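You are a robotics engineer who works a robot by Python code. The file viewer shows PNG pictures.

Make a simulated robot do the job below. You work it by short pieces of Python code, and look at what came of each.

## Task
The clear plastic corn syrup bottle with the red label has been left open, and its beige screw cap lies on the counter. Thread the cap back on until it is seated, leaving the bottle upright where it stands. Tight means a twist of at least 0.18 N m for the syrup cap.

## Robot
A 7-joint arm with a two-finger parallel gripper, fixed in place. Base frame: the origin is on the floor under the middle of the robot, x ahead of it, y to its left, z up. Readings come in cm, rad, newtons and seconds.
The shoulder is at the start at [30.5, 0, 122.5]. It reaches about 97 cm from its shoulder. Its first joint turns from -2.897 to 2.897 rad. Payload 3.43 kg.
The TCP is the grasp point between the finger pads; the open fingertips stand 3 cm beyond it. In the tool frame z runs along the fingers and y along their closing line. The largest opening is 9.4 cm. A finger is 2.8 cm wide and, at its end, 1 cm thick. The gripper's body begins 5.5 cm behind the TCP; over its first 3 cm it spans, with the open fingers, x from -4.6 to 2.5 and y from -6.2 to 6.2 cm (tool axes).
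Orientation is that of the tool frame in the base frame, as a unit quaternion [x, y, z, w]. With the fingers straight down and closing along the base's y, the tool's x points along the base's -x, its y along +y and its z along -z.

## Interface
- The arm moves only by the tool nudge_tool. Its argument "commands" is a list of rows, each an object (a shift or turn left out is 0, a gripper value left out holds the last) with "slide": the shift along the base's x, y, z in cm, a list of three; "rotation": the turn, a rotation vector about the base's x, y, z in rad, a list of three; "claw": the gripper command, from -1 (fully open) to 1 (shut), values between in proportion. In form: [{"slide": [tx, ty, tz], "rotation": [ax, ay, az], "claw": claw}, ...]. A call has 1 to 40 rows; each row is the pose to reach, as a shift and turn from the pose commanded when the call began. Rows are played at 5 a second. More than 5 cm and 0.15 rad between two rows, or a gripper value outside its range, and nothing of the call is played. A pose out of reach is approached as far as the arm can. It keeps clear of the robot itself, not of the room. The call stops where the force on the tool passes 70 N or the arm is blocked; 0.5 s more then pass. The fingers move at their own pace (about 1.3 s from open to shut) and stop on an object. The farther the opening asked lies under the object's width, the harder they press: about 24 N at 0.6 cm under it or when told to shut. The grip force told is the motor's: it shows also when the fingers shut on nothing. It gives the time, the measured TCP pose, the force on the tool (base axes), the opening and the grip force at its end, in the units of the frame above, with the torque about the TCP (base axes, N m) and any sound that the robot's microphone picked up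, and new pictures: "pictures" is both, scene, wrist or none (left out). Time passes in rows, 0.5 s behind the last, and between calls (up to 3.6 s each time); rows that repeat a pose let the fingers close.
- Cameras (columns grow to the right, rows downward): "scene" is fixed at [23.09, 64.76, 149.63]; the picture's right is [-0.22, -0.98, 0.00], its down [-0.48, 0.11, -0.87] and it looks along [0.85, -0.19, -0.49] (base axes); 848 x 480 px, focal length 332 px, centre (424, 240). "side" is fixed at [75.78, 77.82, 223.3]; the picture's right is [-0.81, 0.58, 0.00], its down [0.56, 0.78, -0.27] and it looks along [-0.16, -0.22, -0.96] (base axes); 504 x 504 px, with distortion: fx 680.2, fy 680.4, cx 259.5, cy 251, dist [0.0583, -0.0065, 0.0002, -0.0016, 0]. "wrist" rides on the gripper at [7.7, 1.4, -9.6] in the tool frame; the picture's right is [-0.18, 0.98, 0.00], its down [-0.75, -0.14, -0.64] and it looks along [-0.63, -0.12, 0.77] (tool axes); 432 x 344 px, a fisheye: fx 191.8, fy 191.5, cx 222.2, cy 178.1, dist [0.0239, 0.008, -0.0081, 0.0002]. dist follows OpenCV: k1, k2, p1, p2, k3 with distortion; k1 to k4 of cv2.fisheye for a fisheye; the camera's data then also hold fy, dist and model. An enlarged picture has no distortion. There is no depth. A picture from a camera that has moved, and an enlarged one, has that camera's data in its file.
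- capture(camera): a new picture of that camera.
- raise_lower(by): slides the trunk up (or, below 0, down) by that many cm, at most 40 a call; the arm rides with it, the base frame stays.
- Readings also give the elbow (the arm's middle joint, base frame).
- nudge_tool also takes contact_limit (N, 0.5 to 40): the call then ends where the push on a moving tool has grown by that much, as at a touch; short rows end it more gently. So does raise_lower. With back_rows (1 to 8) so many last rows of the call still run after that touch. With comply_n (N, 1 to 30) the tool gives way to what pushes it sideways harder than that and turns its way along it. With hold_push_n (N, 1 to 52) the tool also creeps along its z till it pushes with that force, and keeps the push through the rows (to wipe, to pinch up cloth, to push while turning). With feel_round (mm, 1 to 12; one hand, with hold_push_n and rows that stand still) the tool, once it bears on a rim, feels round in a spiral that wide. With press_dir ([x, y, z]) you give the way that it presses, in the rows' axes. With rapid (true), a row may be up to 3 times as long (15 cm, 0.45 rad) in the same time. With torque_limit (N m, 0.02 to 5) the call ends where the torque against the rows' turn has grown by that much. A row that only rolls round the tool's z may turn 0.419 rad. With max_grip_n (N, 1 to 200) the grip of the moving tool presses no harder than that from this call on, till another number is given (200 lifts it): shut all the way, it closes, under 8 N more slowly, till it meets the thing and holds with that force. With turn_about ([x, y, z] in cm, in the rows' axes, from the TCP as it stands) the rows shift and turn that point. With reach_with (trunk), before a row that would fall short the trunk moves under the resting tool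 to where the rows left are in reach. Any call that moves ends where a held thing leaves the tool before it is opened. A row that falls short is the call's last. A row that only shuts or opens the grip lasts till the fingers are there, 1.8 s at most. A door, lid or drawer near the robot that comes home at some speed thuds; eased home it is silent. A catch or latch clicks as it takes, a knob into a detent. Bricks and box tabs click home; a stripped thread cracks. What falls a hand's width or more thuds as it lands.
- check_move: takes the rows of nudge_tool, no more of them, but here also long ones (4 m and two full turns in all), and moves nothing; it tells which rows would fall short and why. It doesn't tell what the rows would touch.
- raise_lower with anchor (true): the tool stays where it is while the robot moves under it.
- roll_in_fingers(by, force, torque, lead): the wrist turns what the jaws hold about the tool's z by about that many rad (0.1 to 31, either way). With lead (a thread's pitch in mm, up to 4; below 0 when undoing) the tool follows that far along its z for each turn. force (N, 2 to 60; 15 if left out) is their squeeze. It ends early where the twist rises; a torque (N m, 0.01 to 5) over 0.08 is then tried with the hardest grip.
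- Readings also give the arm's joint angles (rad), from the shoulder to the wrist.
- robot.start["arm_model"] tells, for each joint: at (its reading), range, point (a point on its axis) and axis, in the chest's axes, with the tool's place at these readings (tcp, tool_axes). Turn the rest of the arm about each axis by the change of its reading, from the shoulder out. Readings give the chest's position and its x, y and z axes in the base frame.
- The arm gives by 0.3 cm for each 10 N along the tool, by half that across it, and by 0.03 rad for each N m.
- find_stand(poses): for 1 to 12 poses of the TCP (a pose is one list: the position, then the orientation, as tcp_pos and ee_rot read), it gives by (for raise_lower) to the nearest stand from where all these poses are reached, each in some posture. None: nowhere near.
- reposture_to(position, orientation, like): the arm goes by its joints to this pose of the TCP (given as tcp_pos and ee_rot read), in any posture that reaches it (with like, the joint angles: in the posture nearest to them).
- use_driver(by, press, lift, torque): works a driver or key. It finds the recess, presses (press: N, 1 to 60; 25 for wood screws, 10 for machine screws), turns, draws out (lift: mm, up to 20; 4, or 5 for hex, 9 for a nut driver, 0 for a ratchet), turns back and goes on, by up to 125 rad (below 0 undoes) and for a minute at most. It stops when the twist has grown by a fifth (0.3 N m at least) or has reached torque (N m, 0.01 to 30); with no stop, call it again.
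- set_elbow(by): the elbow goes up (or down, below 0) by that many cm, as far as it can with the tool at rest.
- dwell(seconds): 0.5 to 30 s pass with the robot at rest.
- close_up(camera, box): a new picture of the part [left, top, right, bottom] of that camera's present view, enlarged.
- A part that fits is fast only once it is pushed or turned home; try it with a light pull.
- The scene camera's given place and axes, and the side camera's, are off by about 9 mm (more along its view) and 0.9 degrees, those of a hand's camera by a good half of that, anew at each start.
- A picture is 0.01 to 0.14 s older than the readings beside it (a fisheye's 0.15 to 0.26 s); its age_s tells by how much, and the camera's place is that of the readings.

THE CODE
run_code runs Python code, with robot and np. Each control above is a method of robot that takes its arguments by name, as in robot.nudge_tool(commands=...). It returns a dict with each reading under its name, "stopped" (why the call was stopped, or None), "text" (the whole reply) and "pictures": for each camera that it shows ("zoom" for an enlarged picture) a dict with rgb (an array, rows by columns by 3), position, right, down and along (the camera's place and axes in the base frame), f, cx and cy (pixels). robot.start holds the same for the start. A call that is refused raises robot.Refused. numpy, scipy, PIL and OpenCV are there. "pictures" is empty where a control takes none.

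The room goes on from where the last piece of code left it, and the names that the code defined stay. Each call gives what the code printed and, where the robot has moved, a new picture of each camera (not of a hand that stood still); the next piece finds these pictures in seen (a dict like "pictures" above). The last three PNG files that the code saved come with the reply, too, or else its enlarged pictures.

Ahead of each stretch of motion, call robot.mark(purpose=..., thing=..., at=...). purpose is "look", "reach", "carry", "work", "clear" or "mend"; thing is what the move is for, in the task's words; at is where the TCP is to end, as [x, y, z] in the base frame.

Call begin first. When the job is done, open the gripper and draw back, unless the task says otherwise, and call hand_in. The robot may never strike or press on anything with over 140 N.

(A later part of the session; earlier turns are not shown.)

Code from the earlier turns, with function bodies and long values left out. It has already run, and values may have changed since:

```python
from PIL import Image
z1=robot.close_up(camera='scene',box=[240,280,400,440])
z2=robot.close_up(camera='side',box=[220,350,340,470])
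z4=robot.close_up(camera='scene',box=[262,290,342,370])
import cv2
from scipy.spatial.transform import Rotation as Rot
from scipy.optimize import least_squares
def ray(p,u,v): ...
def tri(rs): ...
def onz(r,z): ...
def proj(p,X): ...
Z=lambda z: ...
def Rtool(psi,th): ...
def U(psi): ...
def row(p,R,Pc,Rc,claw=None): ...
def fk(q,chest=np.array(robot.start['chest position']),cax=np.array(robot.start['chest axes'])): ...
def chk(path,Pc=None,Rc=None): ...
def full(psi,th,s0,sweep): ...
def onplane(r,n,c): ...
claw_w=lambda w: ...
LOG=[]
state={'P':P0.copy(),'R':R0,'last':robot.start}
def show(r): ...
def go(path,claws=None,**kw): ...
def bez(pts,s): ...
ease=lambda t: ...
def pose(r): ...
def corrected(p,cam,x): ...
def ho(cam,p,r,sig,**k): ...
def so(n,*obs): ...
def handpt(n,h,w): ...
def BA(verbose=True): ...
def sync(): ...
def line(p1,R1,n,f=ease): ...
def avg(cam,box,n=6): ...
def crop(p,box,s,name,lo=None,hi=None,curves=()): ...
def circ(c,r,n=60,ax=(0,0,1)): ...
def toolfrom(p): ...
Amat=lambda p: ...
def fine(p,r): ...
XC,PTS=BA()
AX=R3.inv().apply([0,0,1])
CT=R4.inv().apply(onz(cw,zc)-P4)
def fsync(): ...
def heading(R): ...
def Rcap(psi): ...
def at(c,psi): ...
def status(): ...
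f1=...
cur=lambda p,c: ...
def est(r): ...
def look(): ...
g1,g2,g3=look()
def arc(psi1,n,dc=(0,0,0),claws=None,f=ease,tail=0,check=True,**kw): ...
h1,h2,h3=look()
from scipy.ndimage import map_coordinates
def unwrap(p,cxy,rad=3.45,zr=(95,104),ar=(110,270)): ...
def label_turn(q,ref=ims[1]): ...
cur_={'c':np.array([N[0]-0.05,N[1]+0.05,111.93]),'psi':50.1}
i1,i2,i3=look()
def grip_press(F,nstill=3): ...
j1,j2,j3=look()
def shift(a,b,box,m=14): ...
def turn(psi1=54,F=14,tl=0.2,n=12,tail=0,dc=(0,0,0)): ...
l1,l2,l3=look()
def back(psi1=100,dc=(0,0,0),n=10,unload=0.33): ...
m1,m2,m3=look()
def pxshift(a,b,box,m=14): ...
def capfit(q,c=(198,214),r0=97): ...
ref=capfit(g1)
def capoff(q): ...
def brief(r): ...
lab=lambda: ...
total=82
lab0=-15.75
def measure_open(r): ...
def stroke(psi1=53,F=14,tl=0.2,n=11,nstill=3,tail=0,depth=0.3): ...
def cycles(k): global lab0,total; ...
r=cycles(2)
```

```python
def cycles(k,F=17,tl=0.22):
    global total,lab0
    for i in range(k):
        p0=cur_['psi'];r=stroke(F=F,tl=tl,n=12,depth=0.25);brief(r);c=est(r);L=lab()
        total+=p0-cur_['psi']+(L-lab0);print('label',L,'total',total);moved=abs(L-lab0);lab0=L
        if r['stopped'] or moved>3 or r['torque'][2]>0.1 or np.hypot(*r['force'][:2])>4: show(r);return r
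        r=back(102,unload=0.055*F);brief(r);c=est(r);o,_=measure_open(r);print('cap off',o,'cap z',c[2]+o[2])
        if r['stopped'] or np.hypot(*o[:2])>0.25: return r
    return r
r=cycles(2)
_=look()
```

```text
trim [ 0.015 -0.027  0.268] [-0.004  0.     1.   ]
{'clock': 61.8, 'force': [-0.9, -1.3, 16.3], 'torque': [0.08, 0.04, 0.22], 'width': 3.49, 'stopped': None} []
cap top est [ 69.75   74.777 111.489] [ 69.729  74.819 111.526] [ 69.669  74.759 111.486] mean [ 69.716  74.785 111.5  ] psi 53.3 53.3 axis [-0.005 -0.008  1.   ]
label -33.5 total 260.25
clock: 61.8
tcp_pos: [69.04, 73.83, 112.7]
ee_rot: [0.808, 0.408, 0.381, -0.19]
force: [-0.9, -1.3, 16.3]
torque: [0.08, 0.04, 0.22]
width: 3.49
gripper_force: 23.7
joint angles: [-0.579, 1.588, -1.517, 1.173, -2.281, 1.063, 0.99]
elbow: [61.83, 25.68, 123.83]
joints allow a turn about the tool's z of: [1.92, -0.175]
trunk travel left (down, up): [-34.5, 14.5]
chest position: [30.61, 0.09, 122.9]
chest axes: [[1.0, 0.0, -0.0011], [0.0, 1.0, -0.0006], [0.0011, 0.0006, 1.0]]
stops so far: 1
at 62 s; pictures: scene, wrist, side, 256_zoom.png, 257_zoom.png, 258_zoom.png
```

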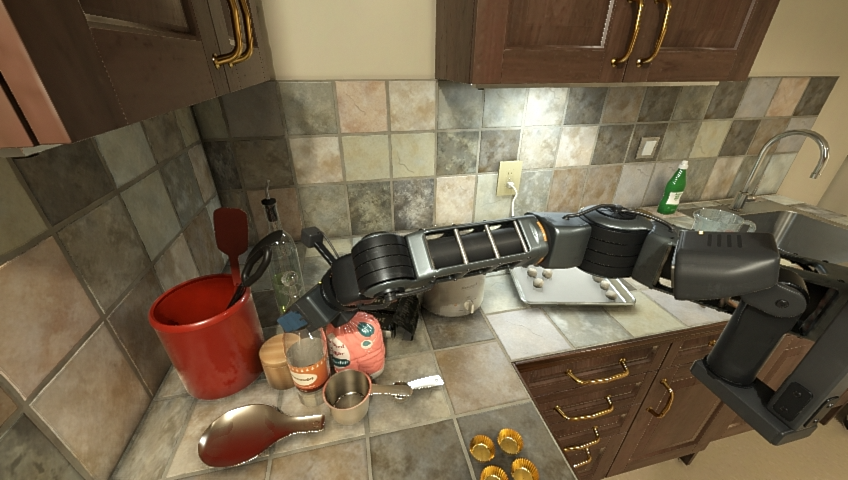

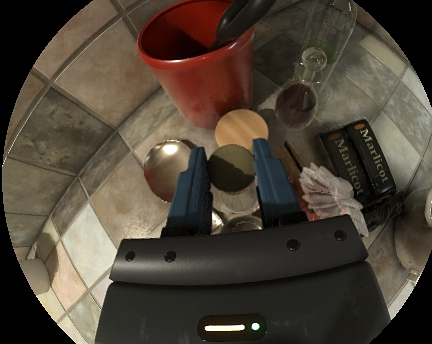

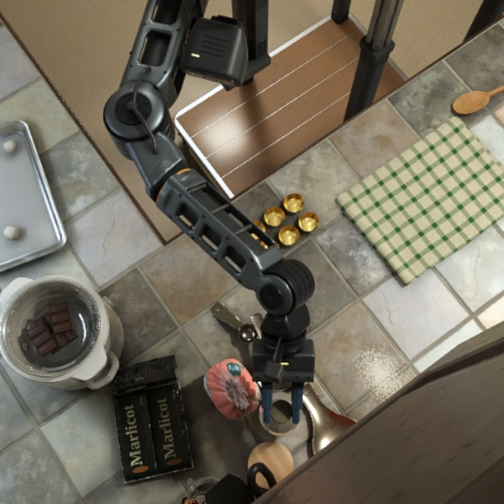

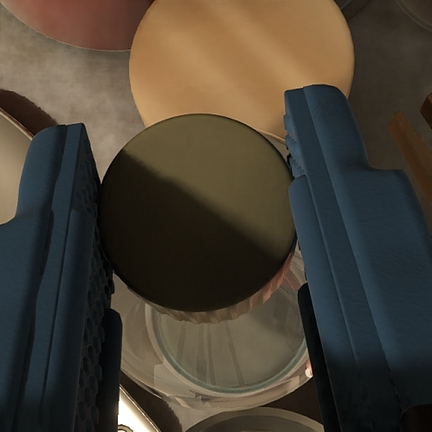

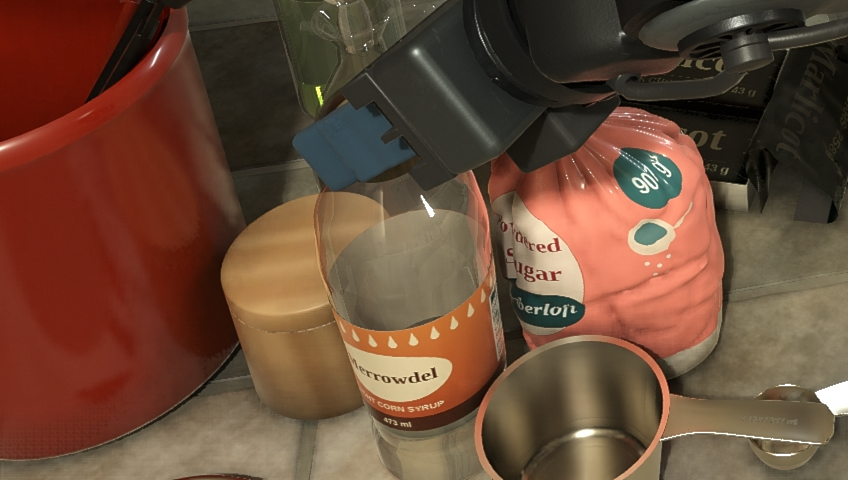

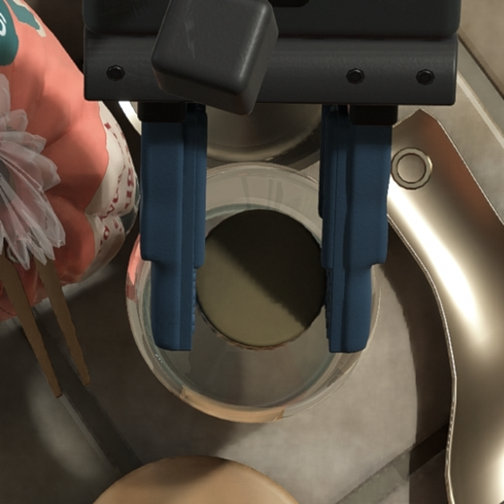

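```python
c0,p0=cur_['c'],cur_['psi']
state['P'],state['R']=at(c0-[0,0,0.8],p0)
robot.mark(purpose='work',thing='beige screw cap',at=[float(v) for v in at(c0,90)[0]])
r=go([at(c0-[0,0,0.35],p0),at(c0,p0)]);brief(r)
if -2.5<r['force'][2]<5:
    r=arc(90,11,hold_push_n=1,press_dir=[0,0,-1]);show(r);est(r)
    print('label',lab())
_=look()
```

```text
{'clock': 62.4, 'force': [-0.2, 0.7, 3.0], 'torque': [0.14, 0.04, 0.07], 'width': 3.49, 'stopped': None} []
clock: 65.1
tcp_pos: [69.84, 73.62, 112.77]
ee_rot: [0.641, 0.641, 0.3, -0.297]
force: [0.8, 0.3, 0.2]
torque: [0.14, -0.15, -0.02]
width: 3.49
gripper_force: 23.7
joint angles: [-0.501, 1.51, -1.36, 1.04, -1.684, 0.848, -0.066]
elbow: [64.11, 22.83, 121.57]
joints allow a turn about the tool's z of: [3.142, -2.793]
trunk travel left (down, up): [-34.5, 14.5]
chest position: [30.65, 0.21, 122.96]
chest axes: [[1.0, 0.0, -0.0016], [0.0, 1.0, -0.0012], [0.0016, 0.0012, 1.0]]
stops so far: 1
cap top est [ 69.849  74.794 111.55 ] [ 69.811  74.888 111.512] [ 69.596  74.969 111.571] mean [ 69.752  74.884 111.545] psi 89.7 90.0 axis [ 0.001 -0.001  1.   ]
label 1.75
at 65 s; pictures: scene, wrist, side, 265_zoom.png, 266_zoom.png, 267_zoom.png
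```

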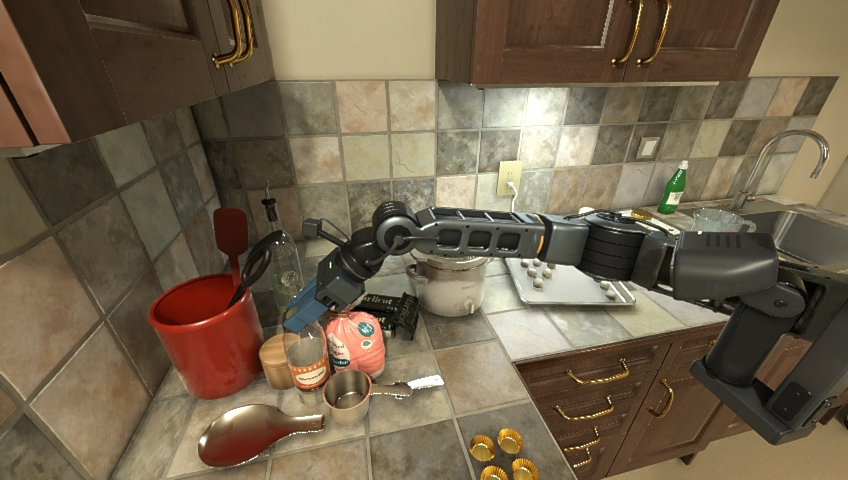

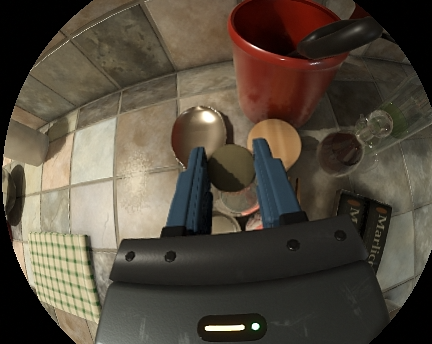

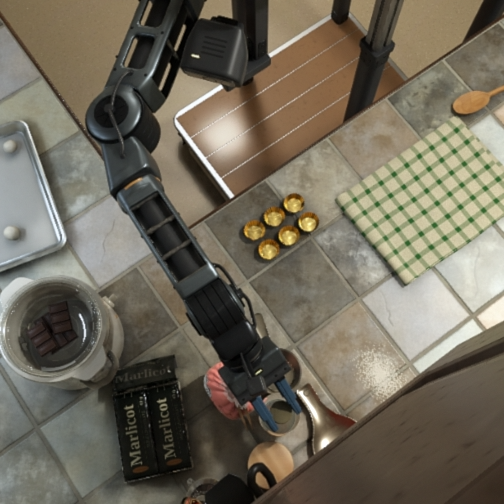

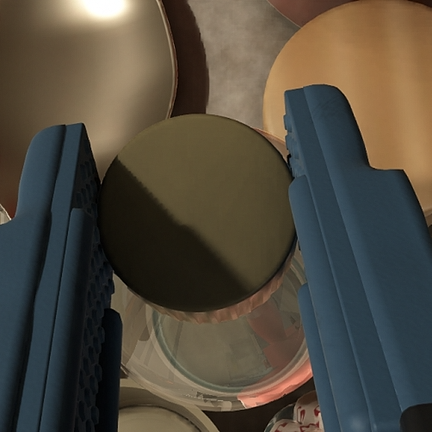

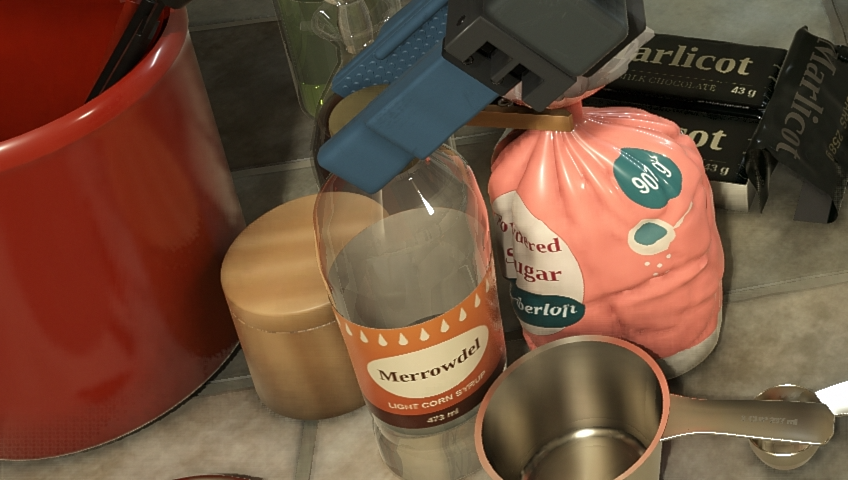

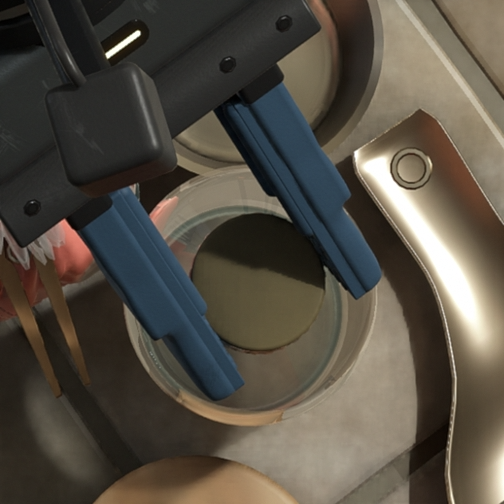

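```python
c0,p0=cur_['c'],cur_['psi'];psi1=70
state['P'],state['R']=at(c0,p0)
path=[at(c0,p0)]*4+[at(c0,p0+(psi1-p0)*t) for t in np.linspace(0,1,13)[1:]]
print(chk(path,state['P'],state['R']))
robot.mark(purpose='work',thing='beige screw cap',at=[float(v) for v in path[-1][0]])
r=go(path,hold_push_n=27,press_dir=[0,0,-1],torque_limit=0.3);show(r);est(r)
cur_['psi']=psi1 if r['stopped'] is None else heading(pose(r)[1])
print('label',lab())
o1,o2,o3=look();print(capoff(o1))
```

```text
every row is in reach
clock: 70.4
tcp_pos: [69.42, 73.63, 112.7]
ee_rot: [0.717, 0.549, 0.342, -0.26]
force: [-0.5, -1.3, 3.0]
torque: [-0.07, -0.02, -0.03]
width: 3.49
gripper_force: 23.9
joint angles: [-0.49, 1.553, -1.461, 1.171, -2.002, 0.843, 0.48]
elbow: [64.01, 22.43, 122.78]
joints allow a turn about the tool's z of: [2.793, -3.491]
trunk travel left (down, up): [-34.5, 14.5]
chest position: [30.64, 0.2, 122.92]
chest axes: [[1.0, 0.0001, -0.0015], [-0.0001, 1.0, -0.0011], [0.0015, 0.0011, 1.0]]
stops so far: 1
stopped in row 15: the torque grew by the amount asked; the commanded pose is now the measured one
cap top est [ 69.739  74.781 111.499] [ 69.721  74.781 111.54 ] [ 69.612  74.861 111.555] mean [ 69.69   74.808 111.531] psi 74.7 74.7 axis [-0.002 -0.018  1.   ]
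label -7.0
[-0.011 -0.001  0.084]
at 70 s; pictures: scene, wrist, side, 273_zoom.png, 274_zoom.png, 275_zoom.png
```

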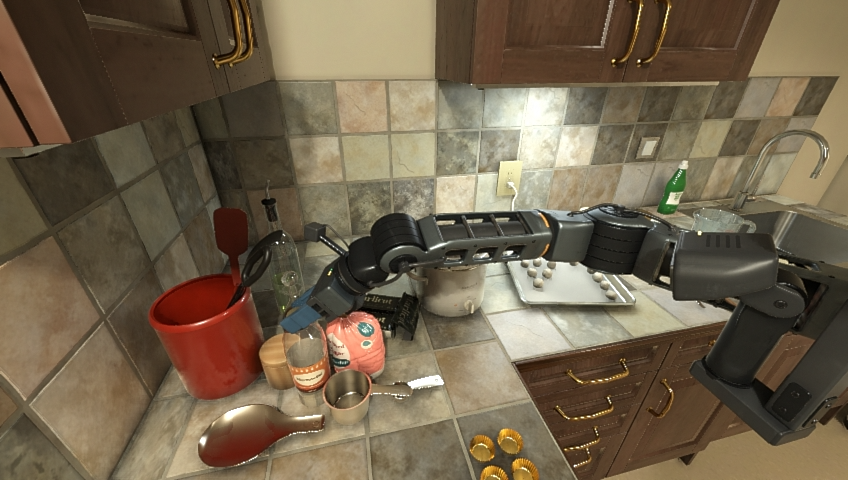

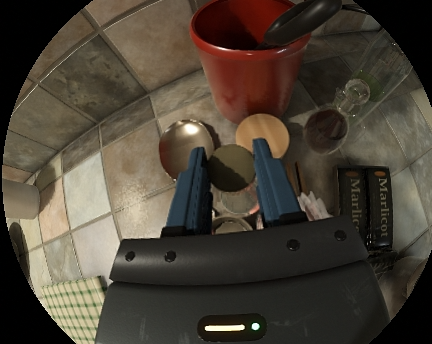

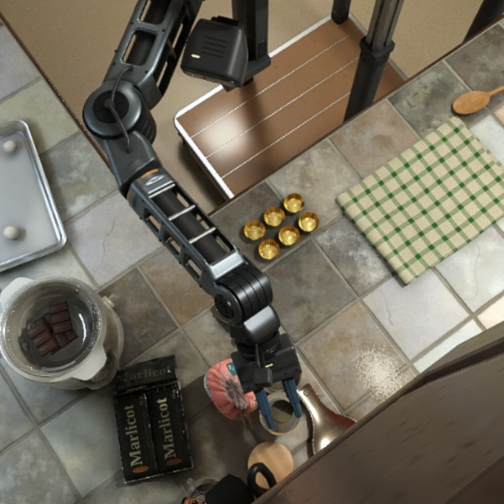

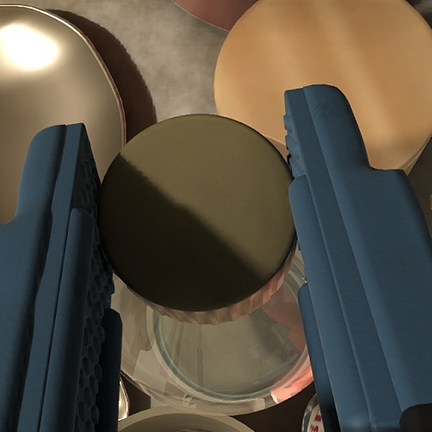

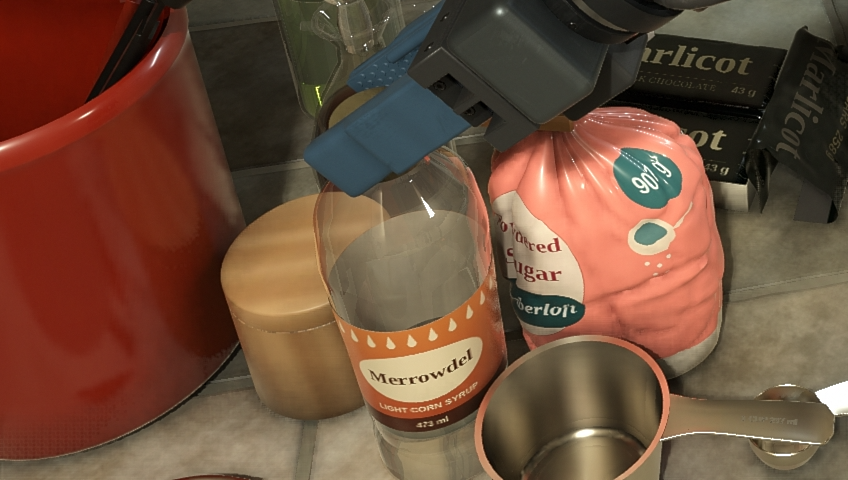

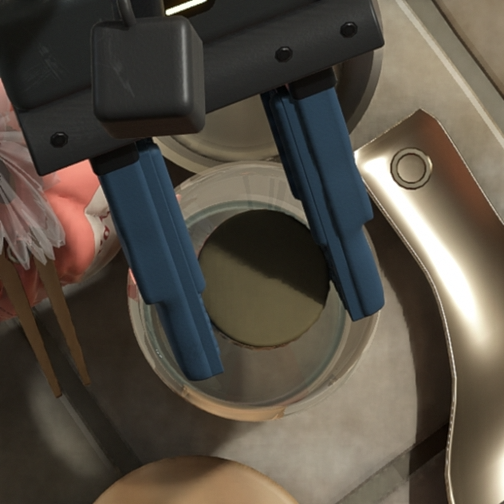

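```python
sync();Pn,Rn=state['P'],state['R']
end=Pn-16*U(78)+[0,0,9]
path=[(Pn,Rn)]+[(bez([Pn,Pn+[0,0,4]-1.5*U(75),end+7*U(78),end],ease(t)),Rn) for t in np.linspace(0,1,13)[1:]]
t=chk(path,Pn,Rn);print(t)
if t.startswith('every'):
    robot.mark(purpose='clear',thing='corn syrup bottle',at=[float(v) for v in end])
    r=go(path,claws=[claw_w(5.2)]*7+[-1]*6);show(r)
    u1=robot.close_up(camera='scene',box=[240,280,400,440])
    u2=robot.close_up(camera='scene',box=[262,290,342,370])
    u3=robot.close_up(camera='side',box=[220,350,340,470])
    print(label_turn(u1),label_turn(z1))
    Image.fromarray(np.vstack([Z(z1)['rgb'],Z(u1)['rgb']])).save('cmp.png')
    Image.fromarray(np.hstack([Z(z4)['rgb'][60:400,260:620],Z(u2)['rgb'][60:400,260:620]])).resize((1440,680),Image.BICUBIC).save('cmp2.png')
    Image.fromarray(np.hstack([Z(z2)['rgb'],Z(u3)['rgb']])).save('cmp3.png')
    print([l for q in LOG for l in q['text'].split('\n') if any(w in l for w in ('sound','heard','crack','thud','click'))])
```

```text
every row is in reach
clock: 74.0
tcp_pos: [65.94, 58.04, 121.65]
ee_rot: [0.717, 0.549, 0.343, -0.259]
force: [0.1, -0.4, 0.4]
torque: [0.0, 0.02, 0.0]
width: 9.41
gripper_force: 0.2
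joint angles: [-0.113, 1.663, -1.358, 1.782, -1.981, 1.04, 0.71]
elbow: [70.15, 8.59, 127.56]
joints allow a turn about the tool's z of: [2.967, -2.967]
trunk travel left (down, up): [-34.5, 14.5]
chest position: [30.65, 0.16, 122.96]
chest axes: [[1.0, -0.0001, -0.0016], [0.0001, 1.0, -0.0008], [0.0016, 0.0008, 1.0]]
stops so far: 1
(-6.25, 0.15, 0.95) (-1.75, 0.03, 0.97)
[]
at 74 s; pictures: scene, wrist, side, cmp.png, cmp2.png, cmp3.png
```

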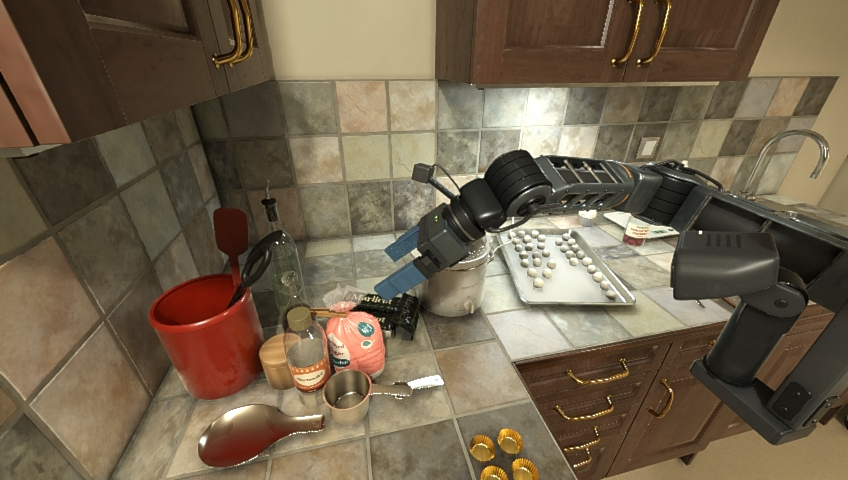

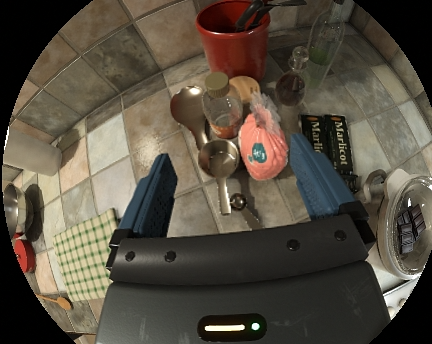

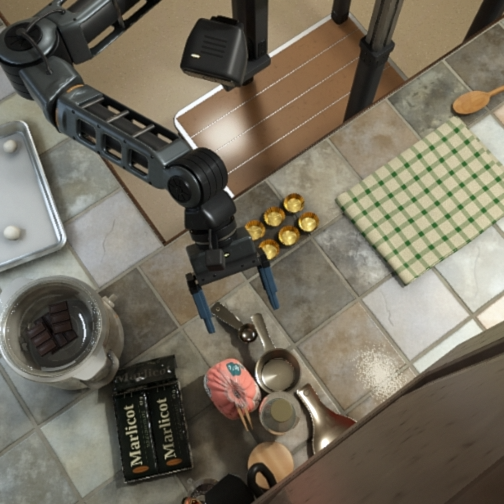

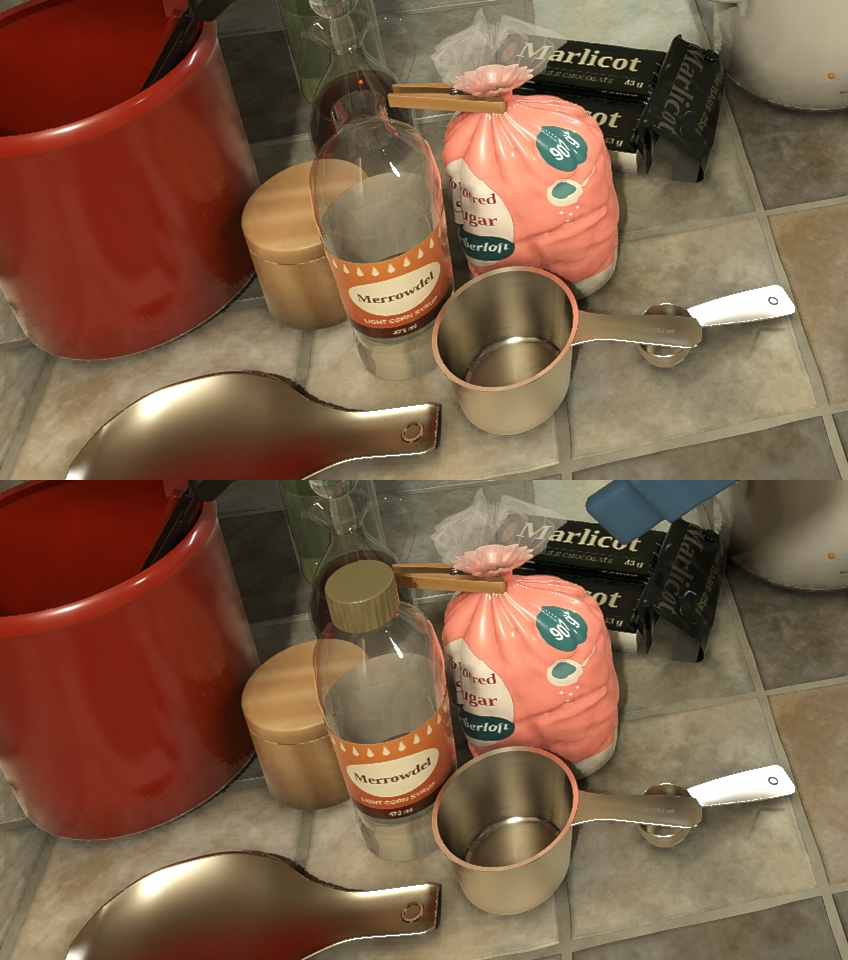

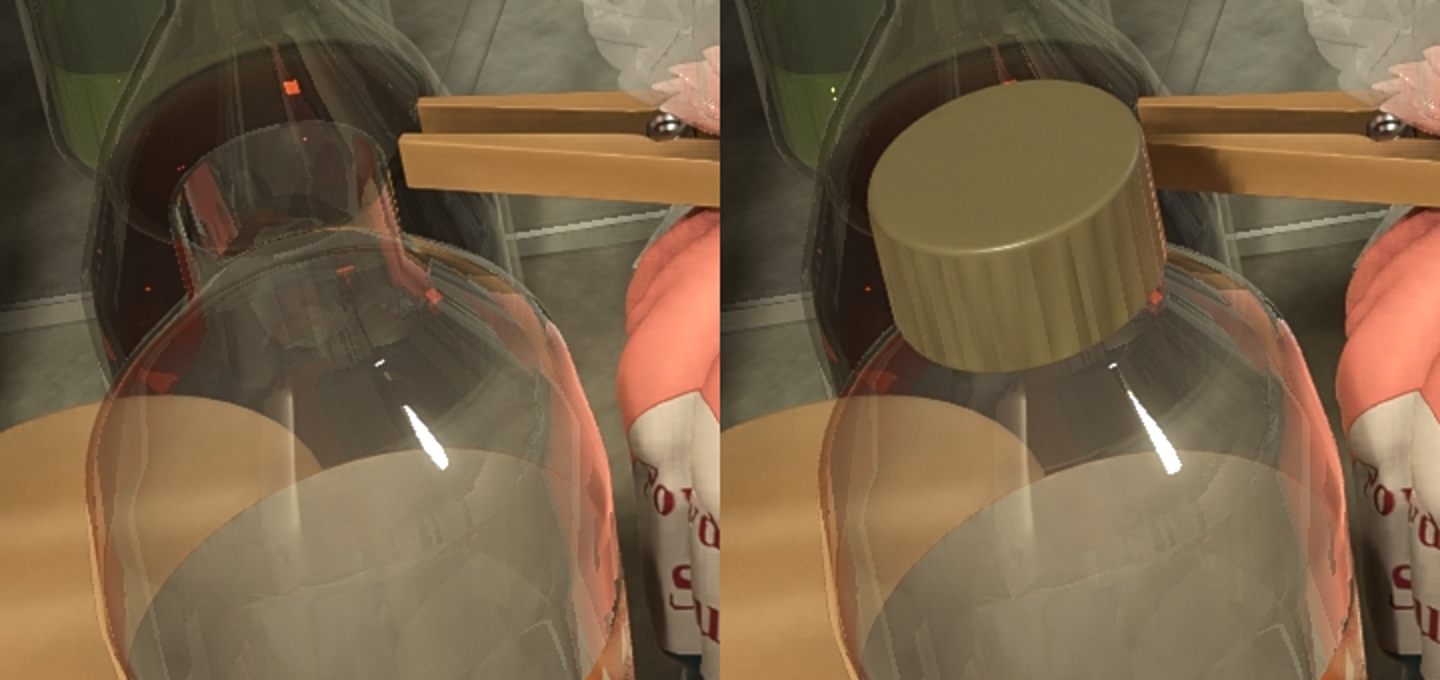

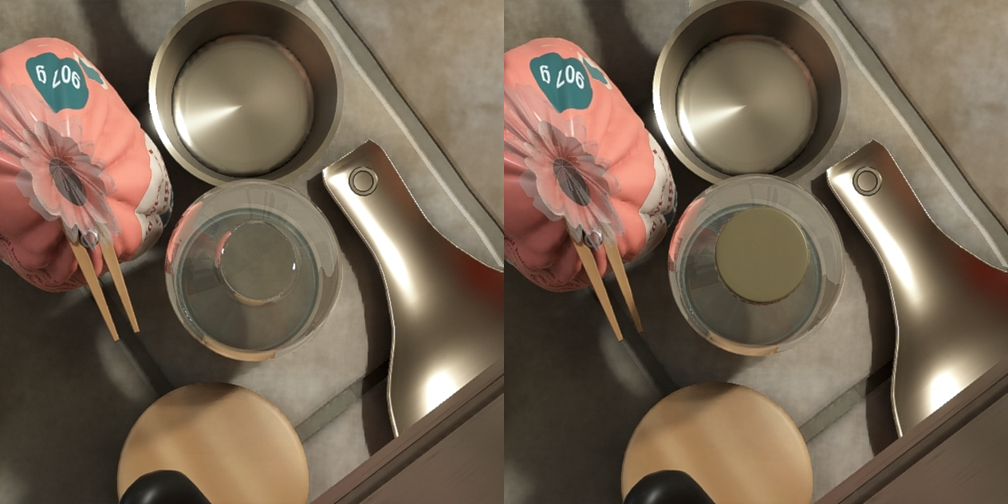

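Request:
hand_in()

```text
Handed in.
```

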